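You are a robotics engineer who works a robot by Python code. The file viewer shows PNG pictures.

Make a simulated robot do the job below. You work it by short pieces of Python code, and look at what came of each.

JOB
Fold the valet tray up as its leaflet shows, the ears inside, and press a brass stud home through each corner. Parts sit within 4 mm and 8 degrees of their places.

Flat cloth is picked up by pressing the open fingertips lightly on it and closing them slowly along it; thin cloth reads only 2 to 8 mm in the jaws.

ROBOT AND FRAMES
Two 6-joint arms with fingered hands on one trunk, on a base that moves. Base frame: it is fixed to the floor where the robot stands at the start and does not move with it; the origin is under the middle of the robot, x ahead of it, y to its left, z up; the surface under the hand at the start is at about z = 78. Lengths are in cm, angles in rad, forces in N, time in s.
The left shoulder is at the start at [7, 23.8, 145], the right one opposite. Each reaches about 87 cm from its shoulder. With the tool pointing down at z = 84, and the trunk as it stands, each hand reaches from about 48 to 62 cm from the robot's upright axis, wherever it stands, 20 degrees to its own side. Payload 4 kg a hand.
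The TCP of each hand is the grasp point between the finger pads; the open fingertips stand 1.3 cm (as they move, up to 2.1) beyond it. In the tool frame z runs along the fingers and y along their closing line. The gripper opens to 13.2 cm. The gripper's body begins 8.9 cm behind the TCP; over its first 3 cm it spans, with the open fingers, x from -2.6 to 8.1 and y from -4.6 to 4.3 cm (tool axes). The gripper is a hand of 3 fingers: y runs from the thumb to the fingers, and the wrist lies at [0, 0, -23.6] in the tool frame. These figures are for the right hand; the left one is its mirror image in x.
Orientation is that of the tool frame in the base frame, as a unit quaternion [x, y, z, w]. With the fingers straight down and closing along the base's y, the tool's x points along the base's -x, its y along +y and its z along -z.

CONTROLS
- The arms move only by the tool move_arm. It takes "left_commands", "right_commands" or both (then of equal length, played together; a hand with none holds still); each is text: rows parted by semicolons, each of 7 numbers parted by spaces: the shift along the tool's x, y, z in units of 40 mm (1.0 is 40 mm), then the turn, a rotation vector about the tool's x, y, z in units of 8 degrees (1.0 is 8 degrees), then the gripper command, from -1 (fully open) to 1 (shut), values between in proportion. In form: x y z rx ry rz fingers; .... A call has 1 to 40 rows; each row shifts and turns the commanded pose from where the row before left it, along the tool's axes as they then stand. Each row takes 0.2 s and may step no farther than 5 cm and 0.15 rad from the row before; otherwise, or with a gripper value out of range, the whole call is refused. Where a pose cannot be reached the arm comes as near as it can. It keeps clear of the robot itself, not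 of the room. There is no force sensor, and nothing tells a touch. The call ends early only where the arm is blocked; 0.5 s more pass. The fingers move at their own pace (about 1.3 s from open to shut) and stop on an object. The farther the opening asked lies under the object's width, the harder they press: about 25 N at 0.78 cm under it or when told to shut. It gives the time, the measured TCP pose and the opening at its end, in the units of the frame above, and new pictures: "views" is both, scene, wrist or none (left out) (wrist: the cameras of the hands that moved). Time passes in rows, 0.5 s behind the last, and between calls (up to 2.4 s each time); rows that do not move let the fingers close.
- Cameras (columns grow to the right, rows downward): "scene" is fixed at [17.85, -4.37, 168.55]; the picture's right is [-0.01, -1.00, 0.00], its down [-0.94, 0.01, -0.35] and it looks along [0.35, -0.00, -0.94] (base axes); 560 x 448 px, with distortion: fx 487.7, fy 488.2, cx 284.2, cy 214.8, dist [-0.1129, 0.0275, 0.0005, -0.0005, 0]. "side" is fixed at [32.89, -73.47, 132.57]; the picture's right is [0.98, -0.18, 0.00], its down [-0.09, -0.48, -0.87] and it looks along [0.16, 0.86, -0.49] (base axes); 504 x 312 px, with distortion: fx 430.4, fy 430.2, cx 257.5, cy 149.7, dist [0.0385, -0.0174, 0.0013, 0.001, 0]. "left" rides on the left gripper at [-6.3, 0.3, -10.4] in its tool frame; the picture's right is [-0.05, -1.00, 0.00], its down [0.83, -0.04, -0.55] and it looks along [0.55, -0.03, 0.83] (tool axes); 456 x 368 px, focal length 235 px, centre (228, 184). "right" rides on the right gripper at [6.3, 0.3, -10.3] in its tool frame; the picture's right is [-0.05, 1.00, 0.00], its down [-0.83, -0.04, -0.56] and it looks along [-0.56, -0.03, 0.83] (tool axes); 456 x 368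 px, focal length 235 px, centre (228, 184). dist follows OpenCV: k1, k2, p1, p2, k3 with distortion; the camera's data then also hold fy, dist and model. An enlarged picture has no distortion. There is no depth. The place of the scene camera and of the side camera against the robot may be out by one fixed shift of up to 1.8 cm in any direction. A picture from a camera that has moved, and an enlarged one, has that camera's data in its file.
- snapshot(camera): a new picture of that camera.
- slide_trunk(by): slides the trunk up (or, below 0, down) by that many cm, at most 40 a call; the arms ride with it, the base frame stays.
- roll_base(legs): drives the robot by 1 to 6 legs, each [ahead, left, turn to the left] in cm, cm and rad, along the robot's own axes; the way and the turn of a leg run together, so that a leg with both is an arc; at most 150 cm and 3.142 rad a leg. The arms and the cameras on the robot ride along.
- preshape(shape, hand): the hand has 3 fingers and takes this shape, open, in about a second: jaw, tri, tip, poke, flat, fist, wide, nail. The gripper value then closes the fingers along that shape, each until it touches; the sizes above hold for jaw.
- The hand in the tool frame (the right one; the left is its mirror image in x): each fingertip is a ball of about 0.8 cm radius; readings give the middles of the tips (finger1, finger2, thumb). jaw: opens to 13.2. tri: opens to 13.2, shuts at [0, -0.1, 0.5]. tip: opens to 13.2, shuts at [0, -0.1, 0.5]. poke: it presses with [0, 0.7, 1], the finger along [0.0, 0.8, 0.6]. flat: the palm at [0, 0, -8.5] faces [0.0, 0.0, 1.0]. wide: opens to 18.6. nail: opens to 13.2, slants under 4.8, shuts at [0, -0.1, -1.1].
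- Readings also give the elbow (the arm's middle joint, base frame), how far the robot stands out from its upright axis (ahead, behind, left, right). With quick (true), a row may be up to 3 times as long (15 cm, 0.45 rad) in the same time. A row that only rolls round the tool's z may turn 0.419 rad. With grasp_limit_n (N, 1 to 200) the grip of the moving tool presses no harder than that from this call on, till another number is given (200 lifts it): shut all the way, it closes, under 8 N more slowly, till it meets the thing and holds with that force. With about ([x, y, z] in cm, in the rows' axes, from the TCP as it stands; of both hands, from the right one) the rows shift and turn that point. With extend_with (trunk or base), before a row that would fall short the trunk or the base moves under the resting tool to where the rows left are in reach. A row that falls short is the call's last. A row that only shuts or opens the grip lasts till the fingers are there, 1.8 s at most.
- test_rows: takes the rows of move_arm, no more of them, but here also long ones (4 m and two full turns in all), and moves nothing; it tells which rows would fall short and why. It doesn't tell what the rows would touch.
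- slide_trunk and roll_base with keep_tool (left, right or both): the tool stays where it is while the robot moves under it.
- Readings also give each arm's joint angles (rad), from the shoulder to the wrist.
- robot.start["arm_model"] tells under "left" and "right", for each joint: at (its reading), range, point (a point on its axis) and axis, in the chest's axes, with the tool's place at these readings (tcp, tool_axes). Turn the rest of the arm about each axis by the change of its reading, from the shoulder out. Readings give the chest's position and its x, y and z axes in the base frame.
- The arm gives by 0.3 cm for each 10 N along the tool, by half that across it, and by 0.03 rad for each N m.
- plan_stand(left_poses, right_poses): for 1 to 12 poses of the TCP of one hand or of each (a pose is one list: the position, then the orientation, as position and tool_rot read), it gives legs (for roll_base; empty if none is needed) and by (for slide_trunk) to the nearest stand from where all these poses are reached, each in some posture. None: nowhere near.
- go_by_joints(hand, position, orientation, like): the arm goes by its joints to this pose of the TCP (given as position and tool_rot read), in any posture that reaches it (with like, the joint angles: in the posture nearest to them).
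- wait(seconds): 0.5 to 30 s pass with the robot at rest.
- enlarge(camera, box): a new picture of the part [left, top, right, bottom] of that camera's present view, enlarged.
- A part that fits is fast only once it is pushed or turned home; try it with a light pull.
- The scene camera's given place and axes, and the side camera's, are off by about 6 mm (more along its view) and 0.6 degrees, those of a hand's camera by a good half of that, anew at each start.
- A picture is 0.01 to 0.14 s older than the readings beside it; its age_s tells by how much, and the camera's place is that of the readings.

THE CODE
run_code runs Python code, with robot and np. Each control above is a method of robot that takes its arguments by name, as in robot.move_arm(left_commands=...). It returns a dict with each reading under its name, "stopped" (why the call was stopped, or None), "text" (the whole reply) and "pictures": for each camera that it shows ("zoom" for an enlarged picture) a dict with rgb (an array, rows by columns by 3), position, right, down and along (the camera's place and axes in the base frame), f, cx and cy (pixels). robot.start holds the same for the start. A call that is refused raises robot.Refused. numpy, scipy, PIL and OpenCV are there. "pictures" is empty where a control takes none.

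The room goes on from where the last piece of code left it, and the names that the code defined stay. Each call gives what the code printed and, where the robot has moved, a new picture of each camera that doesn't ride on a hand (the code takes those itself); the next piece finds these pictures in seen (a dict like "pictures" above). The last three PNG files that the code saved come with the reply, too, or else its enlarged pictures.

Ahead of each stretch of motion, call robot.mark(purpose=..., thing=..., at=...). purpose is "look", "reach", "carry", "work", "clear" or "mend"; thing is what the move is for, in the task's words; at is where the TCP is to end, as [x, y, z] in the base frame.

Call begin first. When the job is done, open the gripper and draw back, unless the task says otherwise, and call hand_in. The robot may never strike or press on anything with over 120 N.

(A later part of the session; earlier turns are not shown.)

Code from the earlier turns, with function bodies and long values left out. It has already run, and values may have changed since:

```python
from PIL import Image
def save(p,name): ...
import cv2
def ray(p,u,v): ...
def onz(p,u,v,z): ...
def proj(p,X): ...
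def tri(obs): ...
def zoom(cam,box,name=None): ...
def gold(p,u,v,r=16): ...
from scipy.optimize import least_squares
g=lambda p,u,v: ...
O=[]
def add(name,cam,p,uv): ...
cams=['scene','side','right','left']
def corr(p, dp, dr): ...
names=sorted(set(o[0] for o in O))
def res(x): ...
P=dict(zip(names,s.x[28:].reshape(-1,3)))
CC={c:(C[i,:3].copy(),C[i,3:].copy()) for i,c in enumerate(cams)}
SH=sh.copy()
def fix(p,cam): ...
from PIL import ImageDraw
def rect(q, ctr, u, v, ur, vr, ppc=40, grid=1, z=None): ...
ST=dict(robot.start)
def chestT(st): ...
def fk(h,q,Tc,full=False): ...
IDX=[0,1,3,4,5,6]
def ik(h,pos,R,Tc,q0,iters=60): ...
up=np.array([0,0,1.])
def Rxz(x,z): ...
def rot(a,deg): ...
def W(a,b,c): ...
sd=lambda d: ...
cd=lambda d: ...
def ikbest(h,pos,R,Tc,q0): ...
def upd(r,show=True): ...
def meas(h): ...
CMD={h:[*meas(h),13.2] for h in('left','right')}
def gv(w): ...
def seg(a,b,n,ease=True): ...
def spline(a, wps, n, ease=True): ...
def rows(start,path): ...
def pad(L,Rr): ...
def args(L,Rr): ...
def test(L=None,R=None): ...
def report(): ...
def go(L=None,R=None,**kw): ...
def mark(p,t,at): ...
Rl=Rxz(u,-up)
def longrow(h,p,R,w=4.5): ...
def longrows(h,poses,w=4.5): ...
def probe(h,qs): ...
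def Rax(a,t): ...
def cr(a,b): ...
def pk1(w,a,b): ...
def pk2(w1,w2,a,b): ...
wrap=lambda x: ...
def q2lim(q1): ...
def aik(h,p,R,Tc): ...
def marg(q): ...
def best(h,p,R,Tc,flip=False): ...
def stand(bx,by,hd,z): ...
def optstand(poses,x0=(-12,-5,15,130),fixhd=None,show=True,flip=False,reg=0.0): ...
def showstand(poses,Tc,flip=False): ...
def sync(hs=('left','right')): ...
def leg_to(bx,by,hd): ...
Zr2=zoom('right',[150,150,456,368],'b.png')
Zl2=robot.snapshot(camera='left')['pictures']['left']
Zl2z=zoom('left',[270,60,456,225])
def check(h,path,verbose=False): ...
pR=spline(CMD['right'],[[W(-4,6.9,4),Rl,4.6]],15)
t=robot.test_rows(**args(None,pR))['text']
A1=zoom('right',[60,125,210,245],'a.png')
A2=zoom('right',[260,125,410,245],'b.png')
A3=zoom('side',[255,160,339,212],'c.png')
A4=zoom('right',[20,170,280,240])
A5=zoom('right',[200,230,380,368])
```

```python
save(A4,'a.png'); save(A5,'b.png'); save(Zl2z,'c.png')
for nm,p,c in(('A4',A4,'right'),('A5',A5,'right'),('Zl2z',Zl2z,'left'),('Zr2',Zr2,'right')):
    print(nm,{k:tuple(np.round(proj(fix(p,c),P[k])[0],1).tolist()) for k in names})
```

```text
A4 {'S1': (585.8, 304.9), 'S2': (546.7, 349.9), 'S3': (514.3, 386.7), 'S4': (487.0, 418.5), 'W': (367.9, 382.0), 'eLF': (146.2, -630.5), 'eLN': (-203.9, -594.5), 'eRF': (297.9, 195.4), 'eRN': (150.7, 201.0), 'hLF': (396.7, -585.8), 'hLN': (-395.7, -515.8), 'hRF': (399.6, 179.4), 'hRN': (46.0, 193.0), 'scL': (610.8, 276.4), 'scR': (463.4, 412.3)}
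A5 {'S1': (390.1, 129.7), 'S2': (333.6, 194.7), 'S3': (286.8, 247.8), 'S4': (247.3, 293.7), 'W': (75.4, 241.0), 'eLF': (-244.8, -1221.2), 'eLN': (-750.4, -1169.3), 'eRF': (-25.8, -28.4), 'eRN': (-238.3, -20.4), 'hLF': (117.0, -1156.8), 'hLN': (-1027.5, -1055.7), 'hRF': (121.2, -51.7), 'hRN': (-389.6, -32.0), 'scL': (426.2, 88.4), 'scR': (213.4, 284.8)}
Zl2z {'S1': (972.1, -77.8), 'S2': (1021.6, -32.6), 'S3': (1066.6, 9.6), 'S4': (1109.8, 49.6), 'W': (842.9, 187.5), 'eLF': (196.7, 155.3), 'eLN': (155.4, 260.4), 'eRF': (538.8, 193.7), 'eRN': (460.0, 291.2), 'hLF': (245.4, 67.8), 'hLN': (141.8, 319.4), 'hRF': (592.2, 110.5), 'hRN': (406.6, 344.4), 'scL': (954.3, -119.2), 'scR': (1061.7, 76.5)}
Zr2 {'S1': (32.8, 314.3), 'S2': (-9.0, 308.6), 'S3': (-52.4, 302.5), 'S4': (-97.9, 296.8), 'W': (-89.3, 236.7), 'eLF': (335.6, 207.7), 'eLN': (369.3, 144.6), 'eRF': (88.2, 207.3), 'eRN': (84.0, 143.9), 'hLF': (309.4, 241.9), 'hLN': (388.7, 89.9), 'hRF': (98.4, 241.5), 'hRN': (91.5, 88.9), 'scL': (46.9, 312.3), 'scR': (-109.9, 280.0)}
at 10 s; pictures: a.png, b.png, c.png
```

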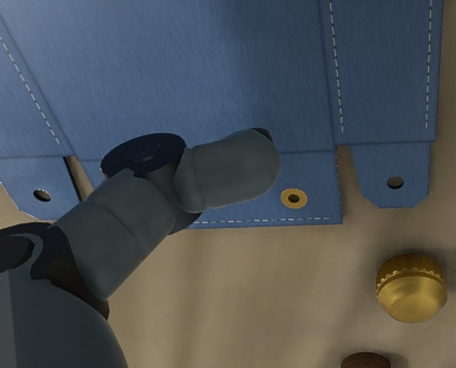

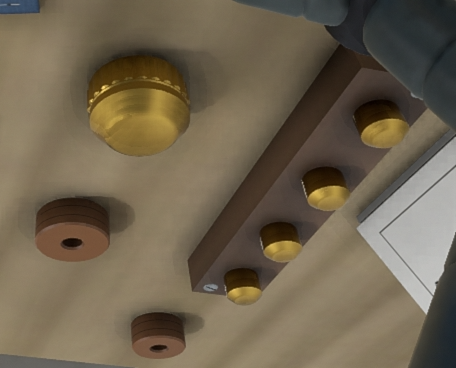

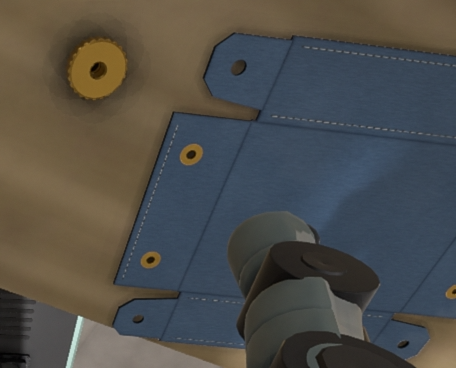

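```python
add('eRF','right',A4,g(A4,293,198)); add('hRF','right',A4,(394.5,182)); add('hRN','right',A4,(42,195))
for n,uv in dict(S1=(384,133),S2=(328,198),S3=(282,250),S4=(244,295),W=(71,242),scR=(210,287)).items(): add(n,'right',A5,np.array(uv)-.5)
add('eLF','left',Zl2z,g(Zl2z,191,154)); add('eLN','left',Zl2z,g(Zl2z,150,259)); add('hLF','left',Zl2z,(238.5,67)); add('hLN','left',Zl2z,(138,318.5)); add('hRN','left',Zl2z,(404,343.5))
add('eRN','right',Zr2,g(Zr2,84,146)); add('eRF','right',Zr2,g(Zr2,88,210))
for n,uv in dict(hRN=(91.5,90.5),hRF=(98,243.5),hLF=(312,244),S1=(33,316)).items(): add(n,'right',Zr2,uv)
def tips(h):
    p,R=meas(h); return p+np.array(ST[h+'_fingertips'])@R.T
tp=tips('right')
KN=[('right',A1,tp[2],(305,210),4),('right',A2,tp[0],(135,122),4),('right',A2,tp[1],(117,251),4),('side',A3,tp[0],(263,100),3),('side',A3,tp[1],(307,132),3),('side',A3,tp[2],(142,174),3)]
for c,p,X,uv,s_ in KN: print(c,proj(fix(p,c),X)[0],uv)
def bundle():
    keys=sorted(set(tuple(np.round(p['position'],2)) for n,c,p,uv in O if c in('left','right')))
    nk=len(keys); X0=np.array([P[k] for k in names])
    def res(x):
        C=x[:24].reshape(4,6); sh=x[24:27]; zb=x[27]; D=x[28:28+6*nk].reshape(nk,6); X=x[28+6*nk:].reshape(-1,3); r=[]; cache={}
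        def cam(c,p,noise=True):
            if (id(p),noise) not in cache:
                i=cams.index(c); d=C[i].copy()
                if i>=2 and noise: d=d+D[keys.index(tuple(np.round(p['position'],2)))]
                q=corr(p,d[:3],d[3:])
                if i<2: q['position']=q['position']+sh
                cache[id(p),noise]=q
            return cache[id(p),noise]
        for n,c,p,uv in O: r+=list((proj(cam(c,p),X[names.index(n)])[0]-uv)/(0.7 if n[0] in 'eh' else 1.5))
        for c,p,Xk,uv,s_ in KN: r+=list((proj(cam(c,p,False),Xk)[0]-uv)/s_)
        for i in range(4):
            s=(0.35 if i<2 else 0.2); r+=list(C[i,:3]/np.array([s,s,s*1.5]))+list(C[i,3:]/(0.006 if i<2 else 0.0035))
        r+=list(sh/0.8)+list((D/np.array([.04]*3+[.001]*3)).ravel())
        for k in names:
            if k[0] in 'eh': r.append((X[names.index(k),2]-zb)/0.03)
        return np.array(r)
    s=least_squares(res,np.r_[np.zeros(27),78.6,np.zeros(6*nk),X0.ravel()])
    C=s.x[:24].reshape(4,6); sh=s.x[24:27]
    print(s.cost,len(s.fun)); print(np.c_[C[:,:3],np.degrees(C[:,3:])],sh,s.x[27])
    cov=np.linalg.inv(s.jac.T@s.jac); print('sd z',cov[27,27]**.5)
    for k,X in zip(names,s.x[28+6*nk:].reshape(-1,3)): P[k]=X; print(k,X)
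    for i,c in enumerate(cams): CC[c]=(C[i,:3].copy(),C[i,3:].copy())
    SH[:]=sh
bundle()
for c,p,X,uv,s_ in KN: print(c,proj(fix(p,c),X)[0],uv)
ctr=np.mean([P[k] for k in names if k[0] in 'eh'],0)
u=(P['eLF']+P['eLN']+P['hLF']+P['hLN']-P['eRF']-P['eRN']-P['hRF']-P['hRN']); u[2]=0; u/=np.linalg.norm(u); v=np.array([u[1],-u[0],0])
def UV(X): X=np.array(X)-ctr; return np.stack([X@u,X@v,X@up],-1)
print(ctr,u); print({k:UV(P[k]) for k in names})
```

```text
right [310.99 187.1 ] (305, 210)
right [132.12  96.58] (135, 122)
right [114.07 230.48] (117, 251)
side [255.79 108.87] (263, 100)
side [303.89 142.42] (307, 132)
side [134.78 186.01] (142, 174)
28.388794544440724 221
[[ 0.01  0.05 -1.02 -0.08  0.    0.59]
 [ 0.16  0.16  0.35 -0.13 -0.29  0.28]
 [-0.01 -0.21  0.7   0.03 -0.2   0.06]
 [ 0.09  0.23  0.42 -0.18 -0.29 -0.28]] [-0.2   0.06  0.98] 78.30634568403686
sd z 0.06098292294354402
S1 [66.09 -9.8  80.31]
S2 [ 66.74 -13.76  80.32]
S3 [ 67.4  -17.72  80.3 ]
S4 [ 68.04 -21.67  80.34]
W [ 60.09 -22.53  79.25]
eLF [42.68  7.65 78.3 ]
eLN [36.56  4.68 78.29]
eRF [ 51.43 -10.41  78.31]
eRN [ 45.3  -13.38  78.31]
hLF [47.14  9.05 78.31]
hLN [32.71  2.09 78.31]
hRF [55.28 -7.77 78.31]
hRN [ 40.86 -14.76  78.31]
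scL [66.72 -8.26 79.55]
scR [ 67.4  -23.23  79.48]
right [304.46 210.79] (305, 210)
right [134.54 120.19] (135, 122)
right [115.95 253.84] (117, 251)
side [261.32 100.14] (263, 100)
side [309.44 133.46] (307, 132)
side [140.35 177.01] (142, 174)
[44.   -2.86 78.31] [-0.44  0.9   0.  ]
{'S1': array([-15.88,  16.86,   2.  ]), 'S2': array([-19.73,  15.72,   2.01]), 'S3': array([-23.57,  14.59,   2.  ]), 'S4': array([-27.41,  13.44,   2.03]), 'W': array([-24.72,   5.92,   0.95]), 'eLF': array([10.03,  3.4 , -0.01]), 'eLN': array([10.02, -3.41, -0.01]), 'eRF': array([-10.04,   3.4 ,   0.01]), 'eRN': array([-10.04,  -3.41,   0.01]), 'hLF': array([9.34, 8.02, 0.  ]), 'hLN': array([ 9.37, -8.  , -0.  ]), 'hRF': array([-9.34,  8.02,  0.  ]), 'hRN': array([-9.35, -8.01,  0.  ]), 'scL': array([-14.77,  18.1 ,   1.24]), 'scR': array([-28.54,  12.19,   1.18])}
at 10 s; pictures: none, as the robot has not moved
```

```python
def intool(h,p,cam,uv,x):
    o,d=ray(fix(p,cam),*uv); pp,R=meas(h); o=R.T@(o-pp); d=R.T@d; return o+d*(x-o[0])/d[0]
print('thumb DIP',intool('right',A1,'right',(127,186),1.0),intool('right',A3,'side',(110,195),-1.0))
print('thumb PIP',intool('right',A3,'side',(91,123),-1.1))
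print('f1 DIP',intool('right',A2,'right',(335,84),2.2),'f2 DIP',intool('right',A3,'side',(368,97),-2.2),'f2 PIP',intool('right',A3,'side',(402,8),-2.3))
print('thumb nail',intool('right',A1,'right',(338,150),0.5),intool('right',A1,'right',(350,168),0.2),intool('right',A3,'side',(152,207),-0.5),intool('right',A3,'side',(160,201),-0.3))
print('f2 nail',intool('right',A2,'right',(85,199),-0.7),intool('right',A3,'side',(305,160),-1.7),intool('right',A3,'side',(291,151),-0.7))
print(ST['right_fingertips'])
Image.fromarray(A3['rgb'][60:240,60:400]).resize((1360,720),Image.LANCZOS).save('a.png')
```

```text
thumb DIP [ 1.   -5.32 -1.76] [-1.   -5.36 -1.96]
thumb PIP [-1.1  -6.24 -5.14]
f1 DIP [ 2.2   4.96 -2.21] f2 DIP [-2.2   4.77 -2.39] f2 PIP [-2.3   5.95 -5.52]
thumb nail [ 0.5  -2.86 -0.21] [ 0.2  -2.71 -0.28] [-0.5  -3.17 -0.27] [-0.3  -2.67 -0.19]
f2 nail [-0.7   2.74 -0.25] [-1.7   2.5  -0.48] [-0.7   2.77 -0.19]
[[1.23, 3.06, -1.14], [-1.21, 3.1, -1.05], [0.06, -3.24, -1.19]]
at 10 s; pictures: a.png
```

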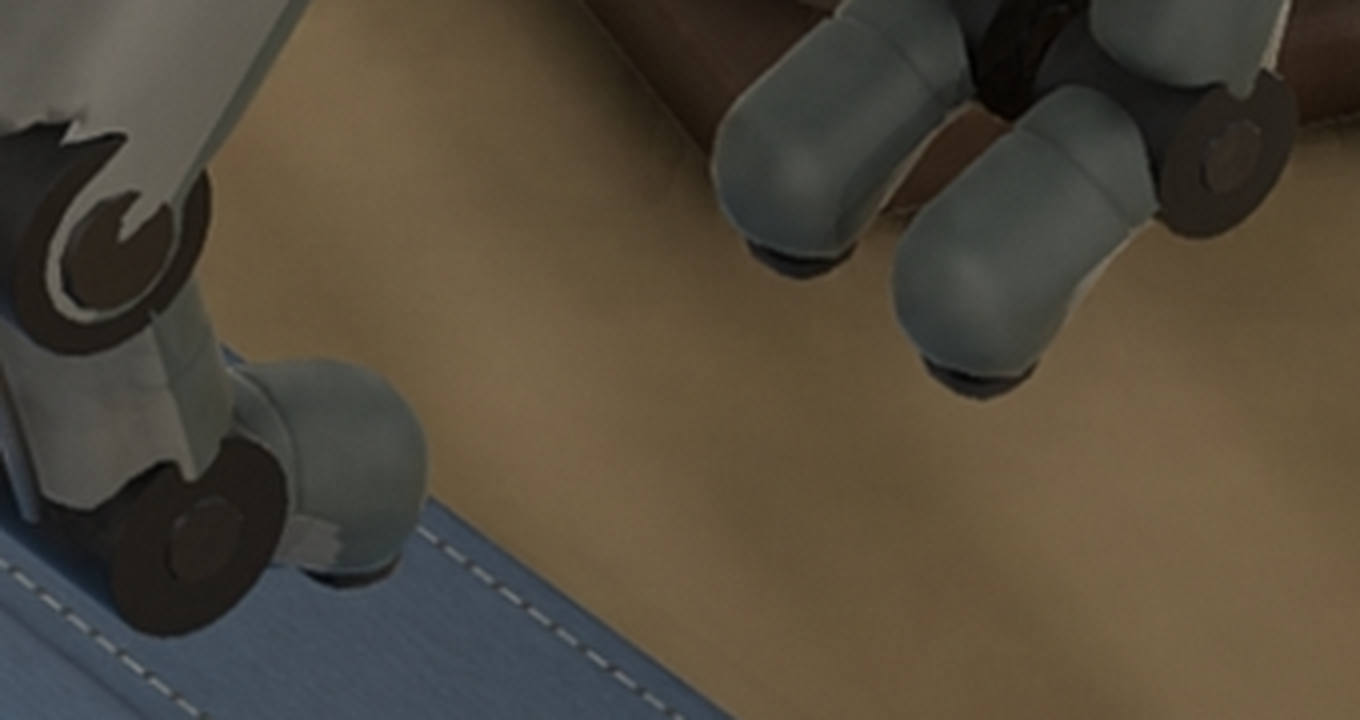

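```python
sync()
Rl=Rxz(u,-up)
Rt=lambda t: rot(u,-t)@Rl    # wrist leans to the robot by t
print('now',UV(CMD['right'][0]))
tgt=[W(-4,7.45,-0.5),Rt(-2),4.6]
pR=seg(CMD['right'],[W(-4,7.45,0.4),Rt(-2),4.6],4); pR+=seg(pR[-1],tgt,3,False)
check('right',pR)
mark('reach','far long wall of the valet tray',tgt[0])
r=go(None,pR,views='none')
print(UV(meas('right')[0]),UV(tips('right')))
zoom('right',[40,80,420,300],'a.png'); zoom('side',[255,175,339,227],'b.png')
```

```text
now [-3.99  7.16  4.57]
right min margin 0.08 max step 0.14 [ 0.89 -0.07  0.28 -0.04 -1.21  0.13]
t 12.1 stopped None
  left [39.47, 21.09, 95.7] [-0.251, 0.968, 0.0, -0.001] w 13.19 [[-1.23, 7.33, 0.48], [1.17, 7.36, 0.53], [-0.01, -7.41, 0.35]] [0.77, -0.311, 0.0, 1.044, -0.229, -1.831, 1.73]
  right [52.36, -3.26, 77.88] [0.532, 0.846, -0.013, -0.008] w 4.45 [[1.23, 3.06, -1.14], [-1.21, 3.1, -1.05], [0.06, -3.24, -1.19]] [0.815, -0.075, 0.0, 0.438, -0.051, -1.285, 0.131]
  left meas-cmd [-0.16  0.02  0.06] [0. 0. 0.]
  right meas-cmd [-0.08 -0.05  0.07] [ 0.09 -0.23 -0.15]
   ["right joints allow a turn about the tool's z of: [2.793, -3.142]", 'chest position: [-9.81, -15.84, 134.04]']
[-4.01  7.35 -0.43] [[-2.79 10.45  0.62]
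 [-5.23 10.48  0.53]
 [-3.94  4.15  0.86]]
at 12 s; pictures: scene, side, a.png, b.png
```

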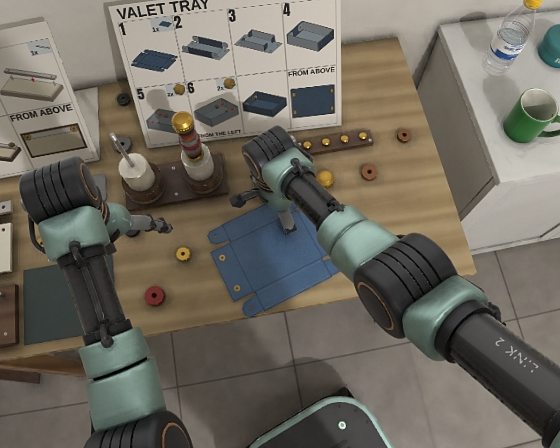

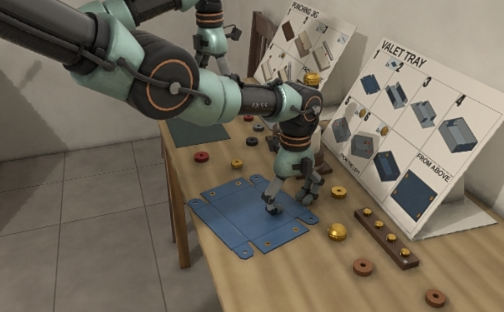

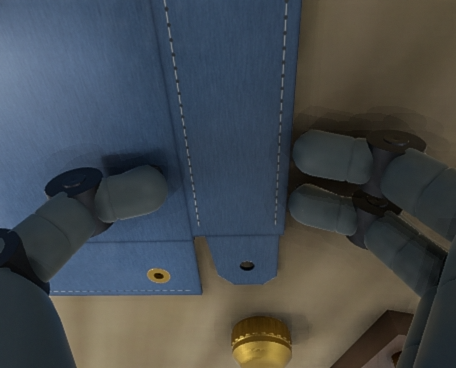

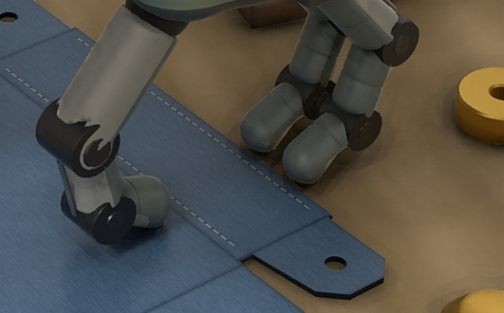

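```python
B1=zoom('right',[60,125,210,245],'a.png')
B2=zoom('right',[260,125,410,245],'b.png')
B3=zoom('side',[260,185,330,225]); Image.fromarray(B3['rgb']).resize((1260,782),Image.LANCZOS).save('c.png')
def shift(p,q,box):
    a=cv2.cvtColor(p['rgb'],cv2.COLOR_RGB2GRAY); b=cv2.cvtColor(q['rgb'],cv2.COLOR_RGB2GRAY)
    x0,y0,x1,y1=box; m=cv2.matchTemplate(b[y0-25:y1+25,x0-25:x1+25],a[y0:y1,x0:x1],cv2.TM_CCOEFF_NORMED)
    k=np.unravel_index(m.argmax(),m.shape); return k[1]-25,k[0]-25,round(float(m.max()),2)
print(shift(A1,B1,(90,170,300,270)),shift(A2,B2,(200,90,380,180)),shift(A2,B2,(170,240,320,310)))
```

```text
(np.int64(-1), np.int64(1), 0.87) (np.int64(0), np.int64(0), 0.99) (np.int64(0), np.int64(0), 0.98)
at 12 s; pictures: a.png, b.png, c.png
```

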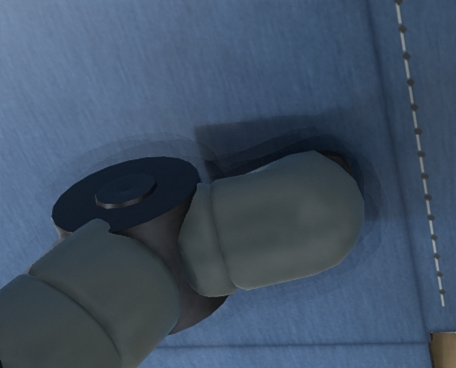

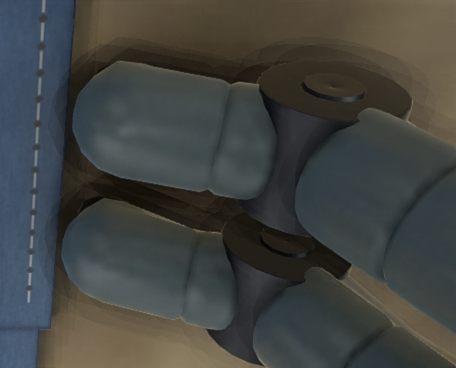

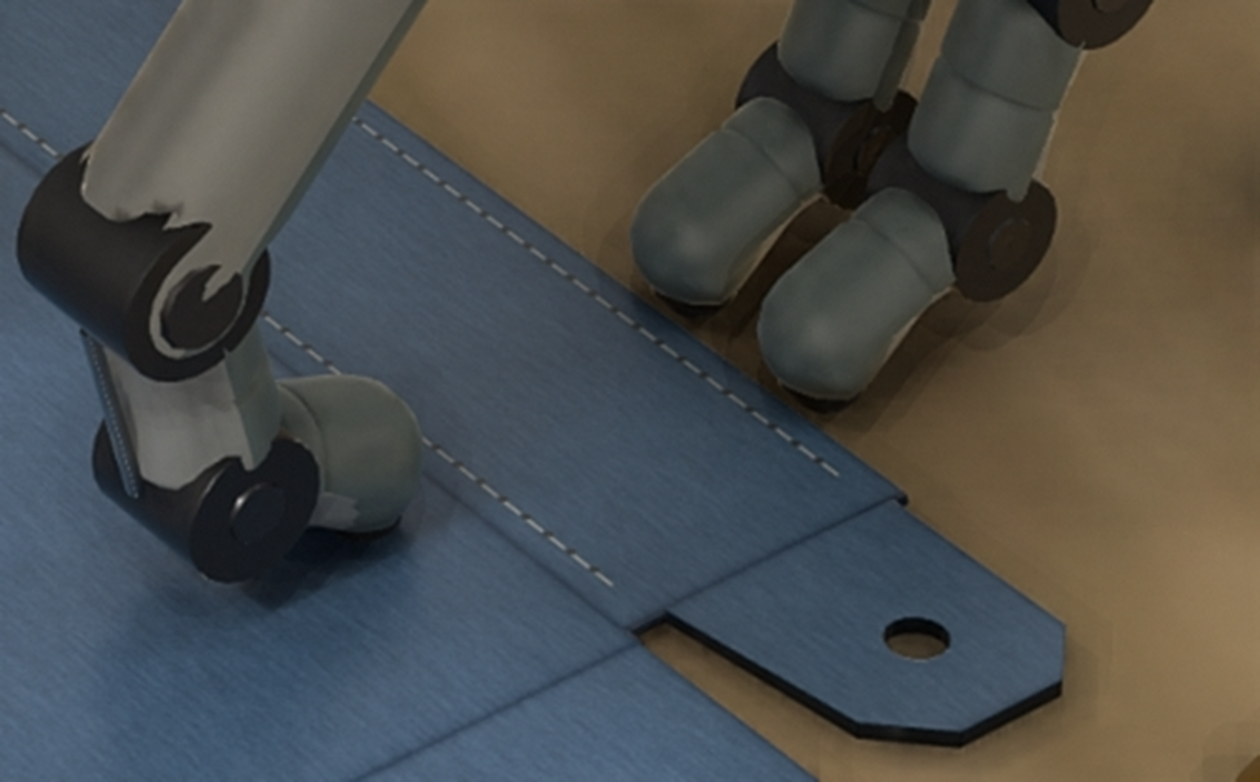

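```python
R_=Rt(-2)
pR=[[W(-4,7.45,-0.75),R_,4.6],[W(-4,7.23,-0.75),R_,4.15],[W(-4,7.0,-0.75),R_,3.7]]
mark('work','far long wall of the valet tray',pR[-1][0])
r=go(None,pR,views='none')
print(UV(meas('right')[0]),UV(tips('right')))
zoom('right',[40,80,420,300],'a.png'); zoom('right',[230,125,380,245],'b.png')
B3=zoom('side',[260,185,330,225]); Image.fromarray(B3['rgb']).resize((1008,626),Image.LANCZOS).save('c.png')
```

```text
t 13.2 stopped None
  left [39.54, 21.2, 95.68] [-0.251, 0.968, 0.0, -0.001] w 13.19 [[-1.23, 7.33, 0.48], [1.17, 7.36, 0.53], [-0.01, -7.41, 0.35]] [0.77, -0.309, 0.0, 1.044, -0.229, -1.831, 1.73]
  right [52.13, -3.4, 77.49] [0.532, 0.846, -0.012, -0.008] w 3.11 [[1.2, 2.0, -1.44], [-1.19, 2.02, -1.33], [0.0, -1.82, -1.59]] [0.78, -0.077, 0.0, 0.494, -0.052, -1.302, 0.131]
  left meas-cmd [-0.09  0.13  0.04] [0. 0. 0.]
  right meas-cmd [ 0.09  0.01 -0.07] [ 0.19 -0.29 -0.16]
   ["right joints allow a turn about the tool's z of: [2.793, -3.142]", 'chest position: [-9.66, -15.91, 133.84]']
[-4.03  7.08 -0.82] [[-2.84  9.13  0.57]
 [-5.23  9.14  0.45]
 [-4.03  5.31  0.83]]
at 13 s; pictures: scene, side, a.png, b.png, c.png
```

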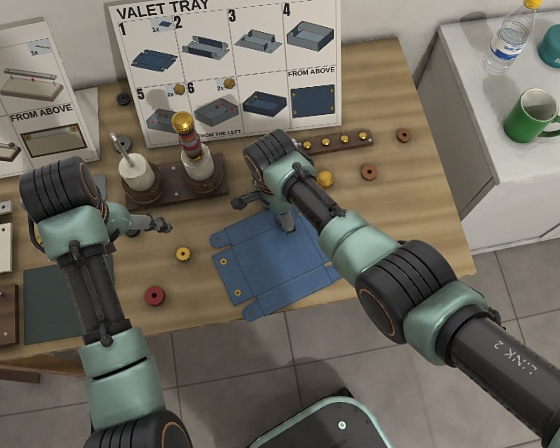

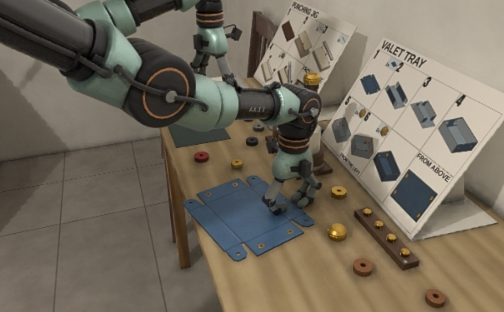

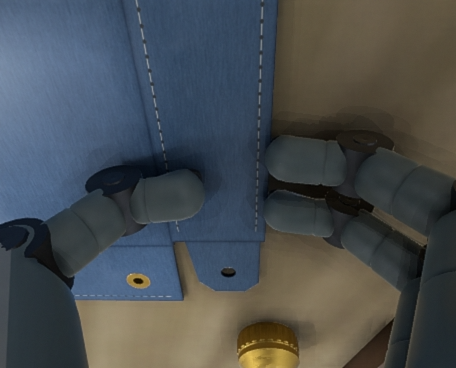

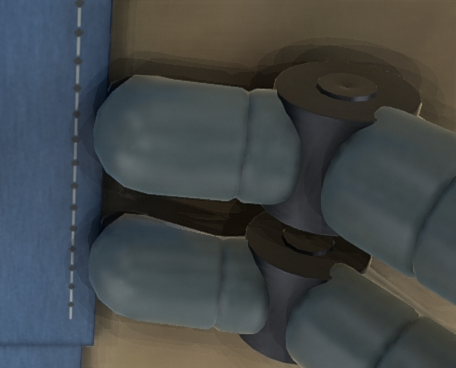

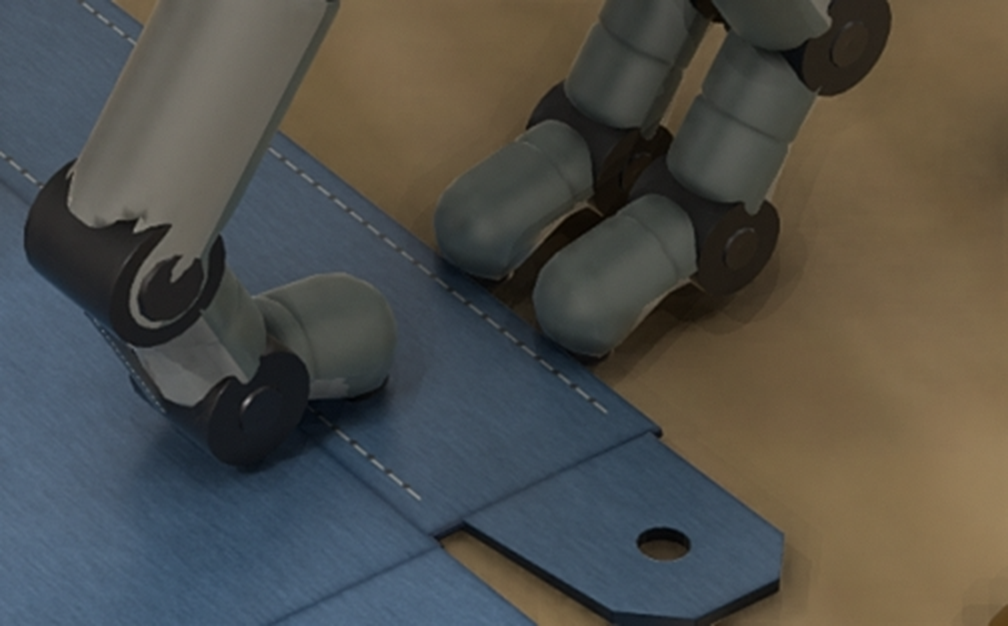

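```python
ZB=78.31
def setframe(c,yaw):
    global ctr,u,v
    ctr=np.array([c[0],c[1],ZB]); v=np.array([cd(yaw),sd(yaw),0]); u=np.array([-v[1],v[0],0])
def yaw(): return np.degrees(np.arctan2(v[1],v[0]))
def zoomat(cam,X,half,name=None,scale=1):
    p=robot.snapshot(camera=cam)['pictures'][cam]; c=proj(fix(p,cam),X)[0]; H,Wd=p['rgb'].shape[:2]
    hw=half; hh=half*H/Wd
    x0=np.clip(c[0]-hw,0,Wd-2*hw); y0=np.clip(c[1]-hh,0,H-2*hh)
    z=zoom(cam,[round(x0),round(y0),round(x0+2*hw),round(y0+2*hh)])
    if name:
        im=Image.fromarray(z['rgb']); im.resize((int(im.width*scale),int(im.height*scale)),Image.LANCZOS).save(name)
    return z
EY=dict(eLF=(10.03,3.4),eLN=(10.03,-3.4),eRF=(-10.03,3.4),eRN=(-10.03,-3.4))
def fitflat(views,guess=(0,0),r=30):
    A=[];B=[]
    for cam,keys in views:
        for k in keys:
            X=W(EY[k][0]+guess[0],EY[k][1]+guess[1],0); z=zoomat(cam,X,47); q=fix(z,cam); uv=proj(q,X)[0]
            gg=gold(z,*uv,r=int(q['f']*1.3/np.linalg.norm(X-q['position'])))
            if gg is None: print('no',cam,k); continue
            Y=onz(q,gg[0],gg[1],ZB); print(cam,k,UV(Y),gg[2]); A.append(EY[k]); B.append(Y[:2])
    A=np.array(A);B=np.array(B)
    def f(x):
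        vv=np.array([cd(x[2]),sd(x[2])]); uu=np.array([-vv[1],vv[0]]); return (x[:2]+A[:,:1]*uu+A[:,1:]*vv-B).ravel()
    s=least_squares(f,[ctr[0],ctr[1],yaw()]); print('fit',s.x,np.abs(s.fun).max()); return s.x
x=fitflat([('scene',['eLF','eLN']),('side',['eRN','eRF','eLN']),('right',['eRF'])],(0,-0.9))
setframe(x[:2],x[2]); print(UV(meas('right')[0]),UV(tips('right')))
zoomat('scene',W(0,0,0),100,'a.png',1.5)
```

```text
scene eLF [10.13  2.5   0.  ] 1010
scene eLN [10.28 -4.3   0.  ] 1072
side eRN [-9.77 -4.7   0.  ] 635
side eRF [-9.95  2.11  0.  ] 552
side eLN [10.16 -4.28  0.  ] 391
right eRF [-9.96  2.2   0.  ] 4341
fit [42.96 -3.19 24.76] 0.0655064662573892
[-4.03  8.24 -0.82] [[-2.8  10.26  0.56]
 [-5.19 10.31  0.45]
 [-4.06  6.47  0.82]]
at 13 s; pictures: a.png
```

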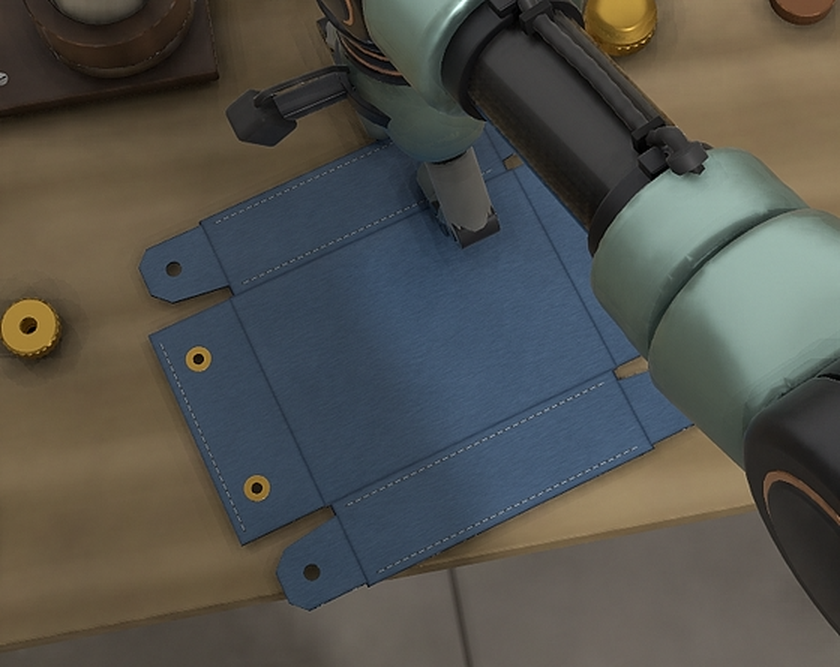

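```python
z=zoomat('side',W(-7,9,0),42,'a.png',2); q=fix(z,'side')
im=Image.open('a.png'); d=ImageDraw.Draw(im)
for X in [W(-7.25,9.65,0),W(-7.25,5.5,0),W(-9.35,8.01,0),W(-10.03,3.4,0),W(-11.73,5.5,0),W(-5.2,9.65,0),W(-2.8,9.65,0)]+list(tips('right')):
    a,b=proj(q,X)[0]*2+0.5; d.ellipse([a-2,b-2,a+2,b+2],fill=(255,0,0))
im.save('a.png')
z=zoomat('right',W(-6,9,0),60,'b.png',2); q=fix(z,'right')
im=Image.open('b.png'); d=ImageDraw.Draw(im)
for X in [W(-7.25,9.65,0),W(-7.25,5.5,0),W(-9.35,8.01,0),W(-10.03,3.4,0),W(-11.73,5.5,0),W(-5.2,9.65,0),W(-2.8,9.65,0)]+list(tips('right')):
    a,b=proj(q,X)[0]*2+0.5; d.ellipse([a-2,b-2,a+2,b+2],fill=(255,0,0))
im.save('b.png')
z=zoomat('scene',W(2,8,10),47,'c.png',1.5); q=fix(z,'scene'); pp,RR=meas('right')
im=Image.open('c.png'); d=ImageDraw.Draw(im)
for t in [(6.3,0,-10.3),(8.1,0,-10.3),(9,0,-12),(0,0,-23.6),(0,0,-8.9)]:
    a,b=proj(q,pp+RR@np.array(t))[0]*1.5; d.ellipse([a-3,b-3,a+3,b+3],fill=(255,0,0)); d.text((a+4,b),str(t),fill=(255,255,0))
im.save('c.png')
```

```text
at 13 s; pictures: a.png, b.png, c.png
```

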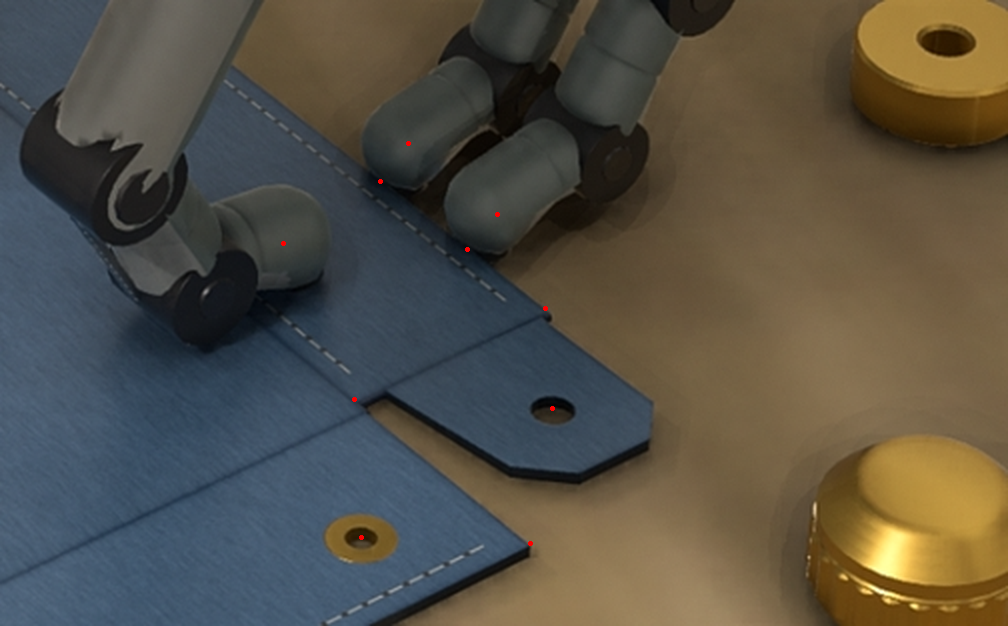

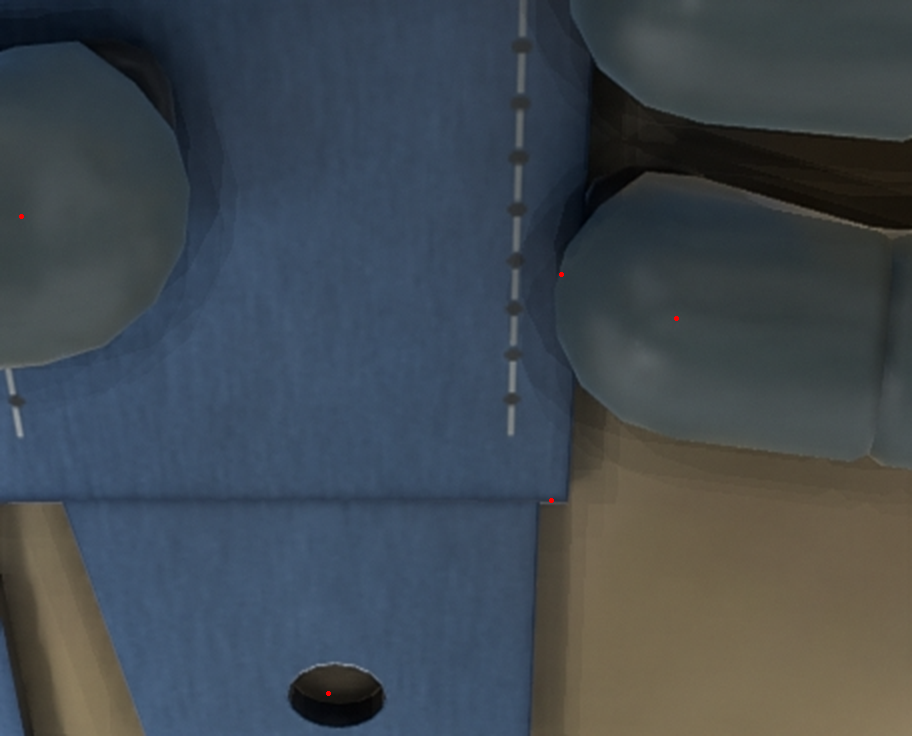

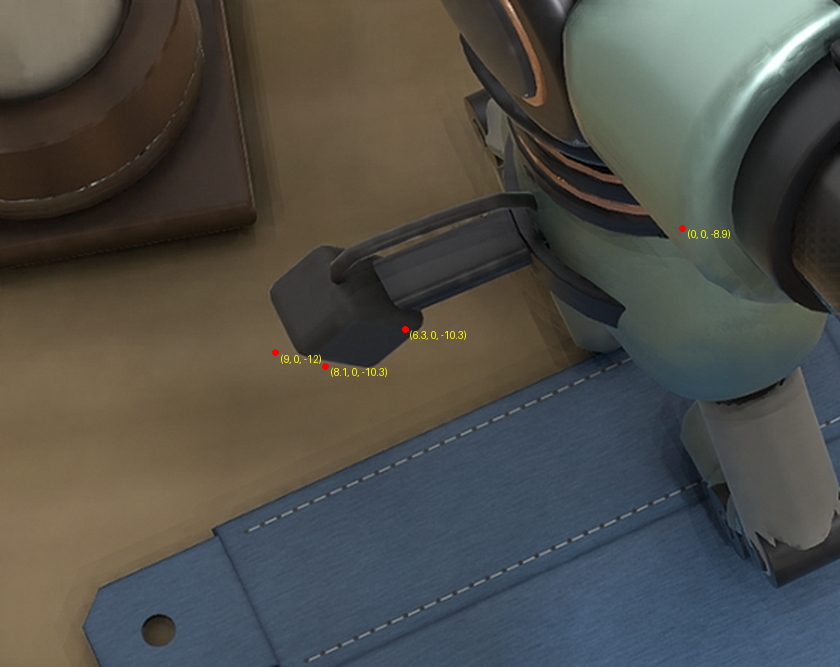

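```python
sync(['left'])
Rl=Rxz(u,-up)
Rt=lambda t: rot(u,-t)@Rl
Rh=Rxz(u,-u*sd(58)-up*cd(58))
ballL=np.array([1.2,2.3,0.5])
hp=W(4,0.5,0.8)-Rh@ballL
print(UV(hp),UV(CMD['left'][0]))
pL=spline(CMD['left'],[[hp+np.array([0,0,2.0])+2.5*u,Rh,3.0],[hp+np.array([0,0,0.5]),Rh,3.0]],20)
pL+=seg(pL[-1],[hp-np.array([0,0,0.3]),Rh,3.0],2,False)
a=CMD['right']; b=[W(-4,7.75,0.1),Rt(-5),4.6]
pR=seg(a,[a[0]+np.array([0,0,0.6]),a[1],4.6],1)
pR+=seg(pR[-1],b,2,False); pR+=seg(pR[-1],[W(-4,7.5,-0.35),Rt(-5),4.6],2,False)
pR=[list(a)]*12+pR
check('left',pL); check('right',pR); test(pL,pR)
```

```text
[ 3.79 -1.8   2.08] [23.58  7.11 17.37]
left min margin -0.15 max step 0.14 [ 0.58 -0.24  0.5   0.89 -1.2  -0.34]
right min margin 0.10 max step 0.11 [ 0.89 -0.07  0.3  -0.04 -1.28  0.14]
left hand would fall short: row 4, 5, 6, 7, 8, 9, 10, 11, 12, 13, 14, 15, 16, 17, 18, 19 (row 4: the arm would meet the robot's body; short by 0.2 cm and 0.052 rad; another posture of the arm reaches the last pose; with extend_with the robot looks for a place from which the rows are in reach)
left fingertips at the last pose, as now bent (base frame): [[46.9, 1.5, 80.9], [46.3, 2.7, 78.8], [33.0, -4.1, 79.9]]
right fingertips at the last pose, as now bent (base frame): [[52.8, -1.8, 79.1], [53.7, -4.0, 79.1], [49.8, -4.5, 79.6]]
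at 13 s; pictures: scene, side
```

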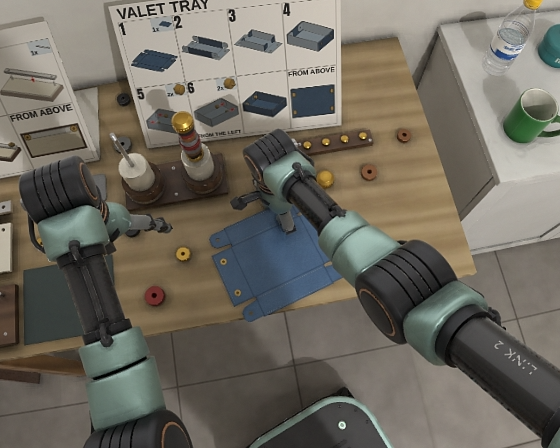

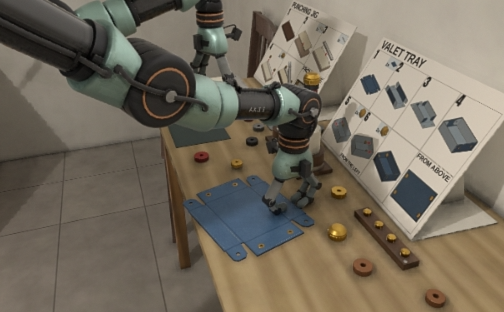

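```python
def qnear(h,p,R,q0,Tc=None):
    Tc=chestT(ST) if Tc is None else Tc
    qs,m=aik(h,p,R,Tc); q0=np.array(q0)
    q=min(qs,key=lambda a:np.abs(a-q0).sum()); return q
def jpath(h,a,b,n,bump=0.05,lift=0,q0=None,qb=None):
    Tc=chestT(ST); qa=qnear(h,a[0],a[1],ST[h+'_joint angles'] if q0 is None else q0); qb=qnear(h,b[0],b[1],qa if qb is None else qb)
    Ta,Tb=fk(h,qa,Tc),fk(h,qb,Tc); ea=a[0]-Ta[:3,3]; eb=b[0]-Tb[:3,3]
    s=np.arange(1,n+1)/n; s=0.5*s+0.5*(0.5-0.5*np.cos(np.pi*s)); out=[]
    for t in s:
        q=qa+(qb-qa)*t; q[1]+=bump*np.sin(np.pi*t); T=fk(h,q,Tc)
        out.append([T[:3,3]+ea*(1-t)+eb*t+up*lift*np.sin(np.pi*t),T[:3,:3],b[2]])
    out[-1]=list(b); return out
def show(path,step=1): print(np.array([np.r_[UV(p),UV(p-23.6*R[:,2])] for p,R,w in path[::step]]))
def ok(L=None,R=None):
    t=robot.test_rows(**args(L,R))['text']; 
    if 'short' in t: print(t)
    return 'short' not in t
Rh=Rxz(u,-u*sd(60)-up*cd(60))
hp=W(4.7,1.0,0.8)-Rh@ballL
pL=jpath('left',CMD['left'],[hp+0.7*up,Rh,3.0],19,0.05,2)
pL+=seg(pL[-1],[hp-0.3*up,Rh,3.0],3,False)
show(pL,2); check('left',pL)
if ok(pL,pR):
    mark('mend','valet tray blank',hp)
    r=go(pL,pR,views='none')
    print(UV(tips('left')),UV(tips('right')))
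    zoom('side',[200,150,340,237],'a.png'); save(robot.snapshot(camera='left')['pictures']['left'],'b.png'); zoom('right',[40,80,420,300],'c.png')
```

```text
[[23.16  6.98 16.7  23.81  7.18 40.29]
 [22.01  6.52 15.01 24.47  7.16 38.47]
 [20.44  5.76 12.99 25.29  6.94 36.05]
 [18.39  4.67 10.86 26.12  6.41 33.09]
 [15.86  3.36  8.84 26.7   5.5  29.69]
 [13.    2.    7.05 26.85  4.24 26.02]
 [10.13  0.78  5.56 26.56  2.75 22.39]
 [ 7.63 -0.19  4.37 26.01  1.2  19.11]
 [ 5.75 -0.87  3.45 25.43 -0.21 16.47]
 [ 4.53 -1.3   2.79 24.97 -1.3  14.59]
 [ 4.53 -1.3   2.12 24.97 -1.3  13.92]]
left min margin -0.07 max step 0.13 [ 0.67 -0.21  0.31  0.99 -1.17 -0.44]
t 18.1 stopped None
  left [40.1, 0.28, 80.39] [0.468, 0.729, -0.268, 0.423] w 2.93 [[-1.21, 2.36, 0.5], [1.2, 2.09, 0.5], [-0.01, -2.43, 0.38]] [0.644, -0.216, 0.0, 0.372, 0.977, -1.187, -0.421]
  right [51.49, -3.63, 77.89] [0.538, 0.842, -0.031, -0.023] w 4.41 [[1.22, 3.12, -1.14], [-1.15, 3.06, -1.08], [-0.09, -3.23, -1.2]] [0.826, -0.073, 0.0, 0.421, -0.035, -1.321, 0.14]
  left meas-cmd [ 0.22 -0.1   0.29] [ 0.07 -0.29  0.01]
  right meas-cmd [ 0.04  0.05 -0.07] [ 0.53 -0.4   0.07]
   ["left joints allow a turn about the tool's z of: [2.443, -3.491]", "right joints allow a turn about the tool's z of: [2.793, -3.142]", 'chest position: [-9.84, -16.05, 134.0]']
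[[ 3.31  1.21  2.89]
 [ 4.52  0.95  0.8 ]
 [ 4.02 -3.57  1.89]] [[-2.75 10.76  0.48]
 [-5.12 10.7   0.42]
 [-4.07  4.43  1.02]]
at 18 s; pictures: scene, side, a.png, b.png, c.png
```

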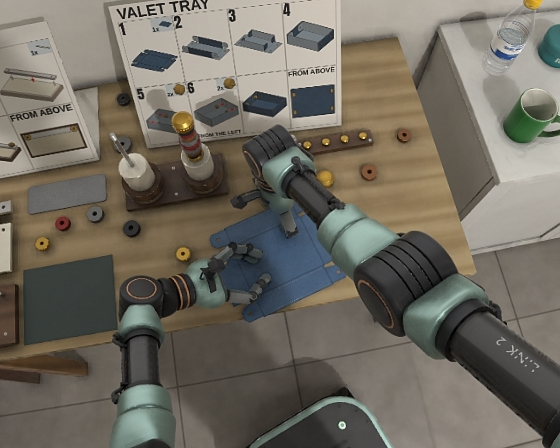

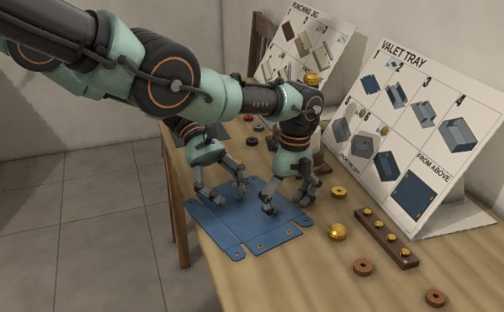

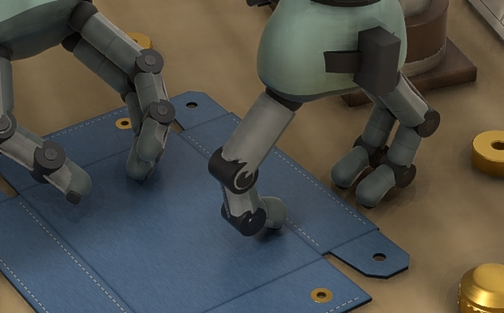

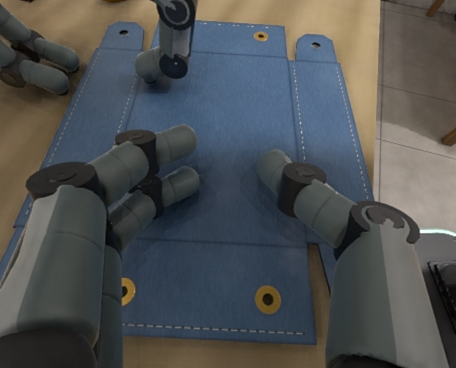

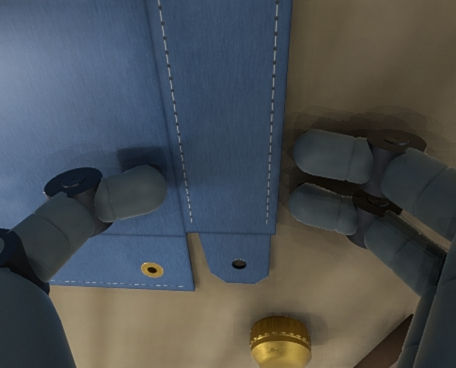

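```python
a=CMD['right']
pR=seg(a,[a[0]-1.0*v-0.08*up,a[1],4.6],3,False)
mark('work','far long wall of the valet tray',pR[-1][0])
r=go(None,pR,views='none')
print(UV(tips('left')),UV(tips('right')))
def over(cam,X,half,name,pts,scale=2):
    z=zoomat(cam,X,half); q=fix(z,cam); im=Image.fromarray(z['rgb']); im=im.resize((int(im.width*scale),int(im.height*scale)),Image.LANCZOS); d=ImageDraw.Draw(im)
    for Y in pts:
        a,b=(proj(q,Y)[0]+0.5)*scale-0.5; d.ellipse([a-2,b-2,a+2,b+2],fill=(255,0,0))
    im.save(name); return z
pts=[W(-7.25,9.72,0),W(-7.25,5.5,0),W(-9.35,8.01,0),W(-10.03,3.4,0),W(-11.73,5.5,0)]+list(tips('right'))
over('side',W(-7,9,0),42,'a.png',pts); over('right',W(-6,9,0),60,'b.png',pts); over('left',W(-4,9,0),40,'c.png',pts)
```

```text
t 19.1 stopped None
  left [40.11, 0.28, 80.31] [0.468, 0.729, -0.268, 0.423] w 2.91 [[-1.21, 2.36, 0.5], [1.15, 2.09, 0.46], [-0.01, -2.43, 0.38]] [0.644, -0.215, 0.0, 0.374, 0.976, -1.189, -0.421]
  right [50.58, -4.11, 78.01] [0.539, 0.842, -0.032, -0.023] w 4.57 [[1.24, 3.24, -0.98], [-1.22, 3.22, -0.98], [-0.09, -3.23, -1.2]] [0.738, -0.077, 0.0, 0.583, -0.045, -1.4, 0.14]
  left meas-cmd [ 0.23 -0.1   0.21] [ 0.07 -0.29  0.01]
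  right meas-cmd [ 0.04 -0.01  0.13] [ 0.43 -0.35 -0.02]
   ["right joints allow a turn about the tool's z of: [2.793, -3.142]", 'chest position: [-9.83, -16.04, 134.0]']
[[ 3.31  1.22  2.81]
 [ 4.52  0.96  0.78]
 [ 4.01 -3.56  1.81]] [[-2.79  9.84  0.43]
 [-5.25  9.82  0.42]
 [-4.12  3.41  1.15]]
at 19 s; pictures: scene, side, a.png, b.png, c.png
```

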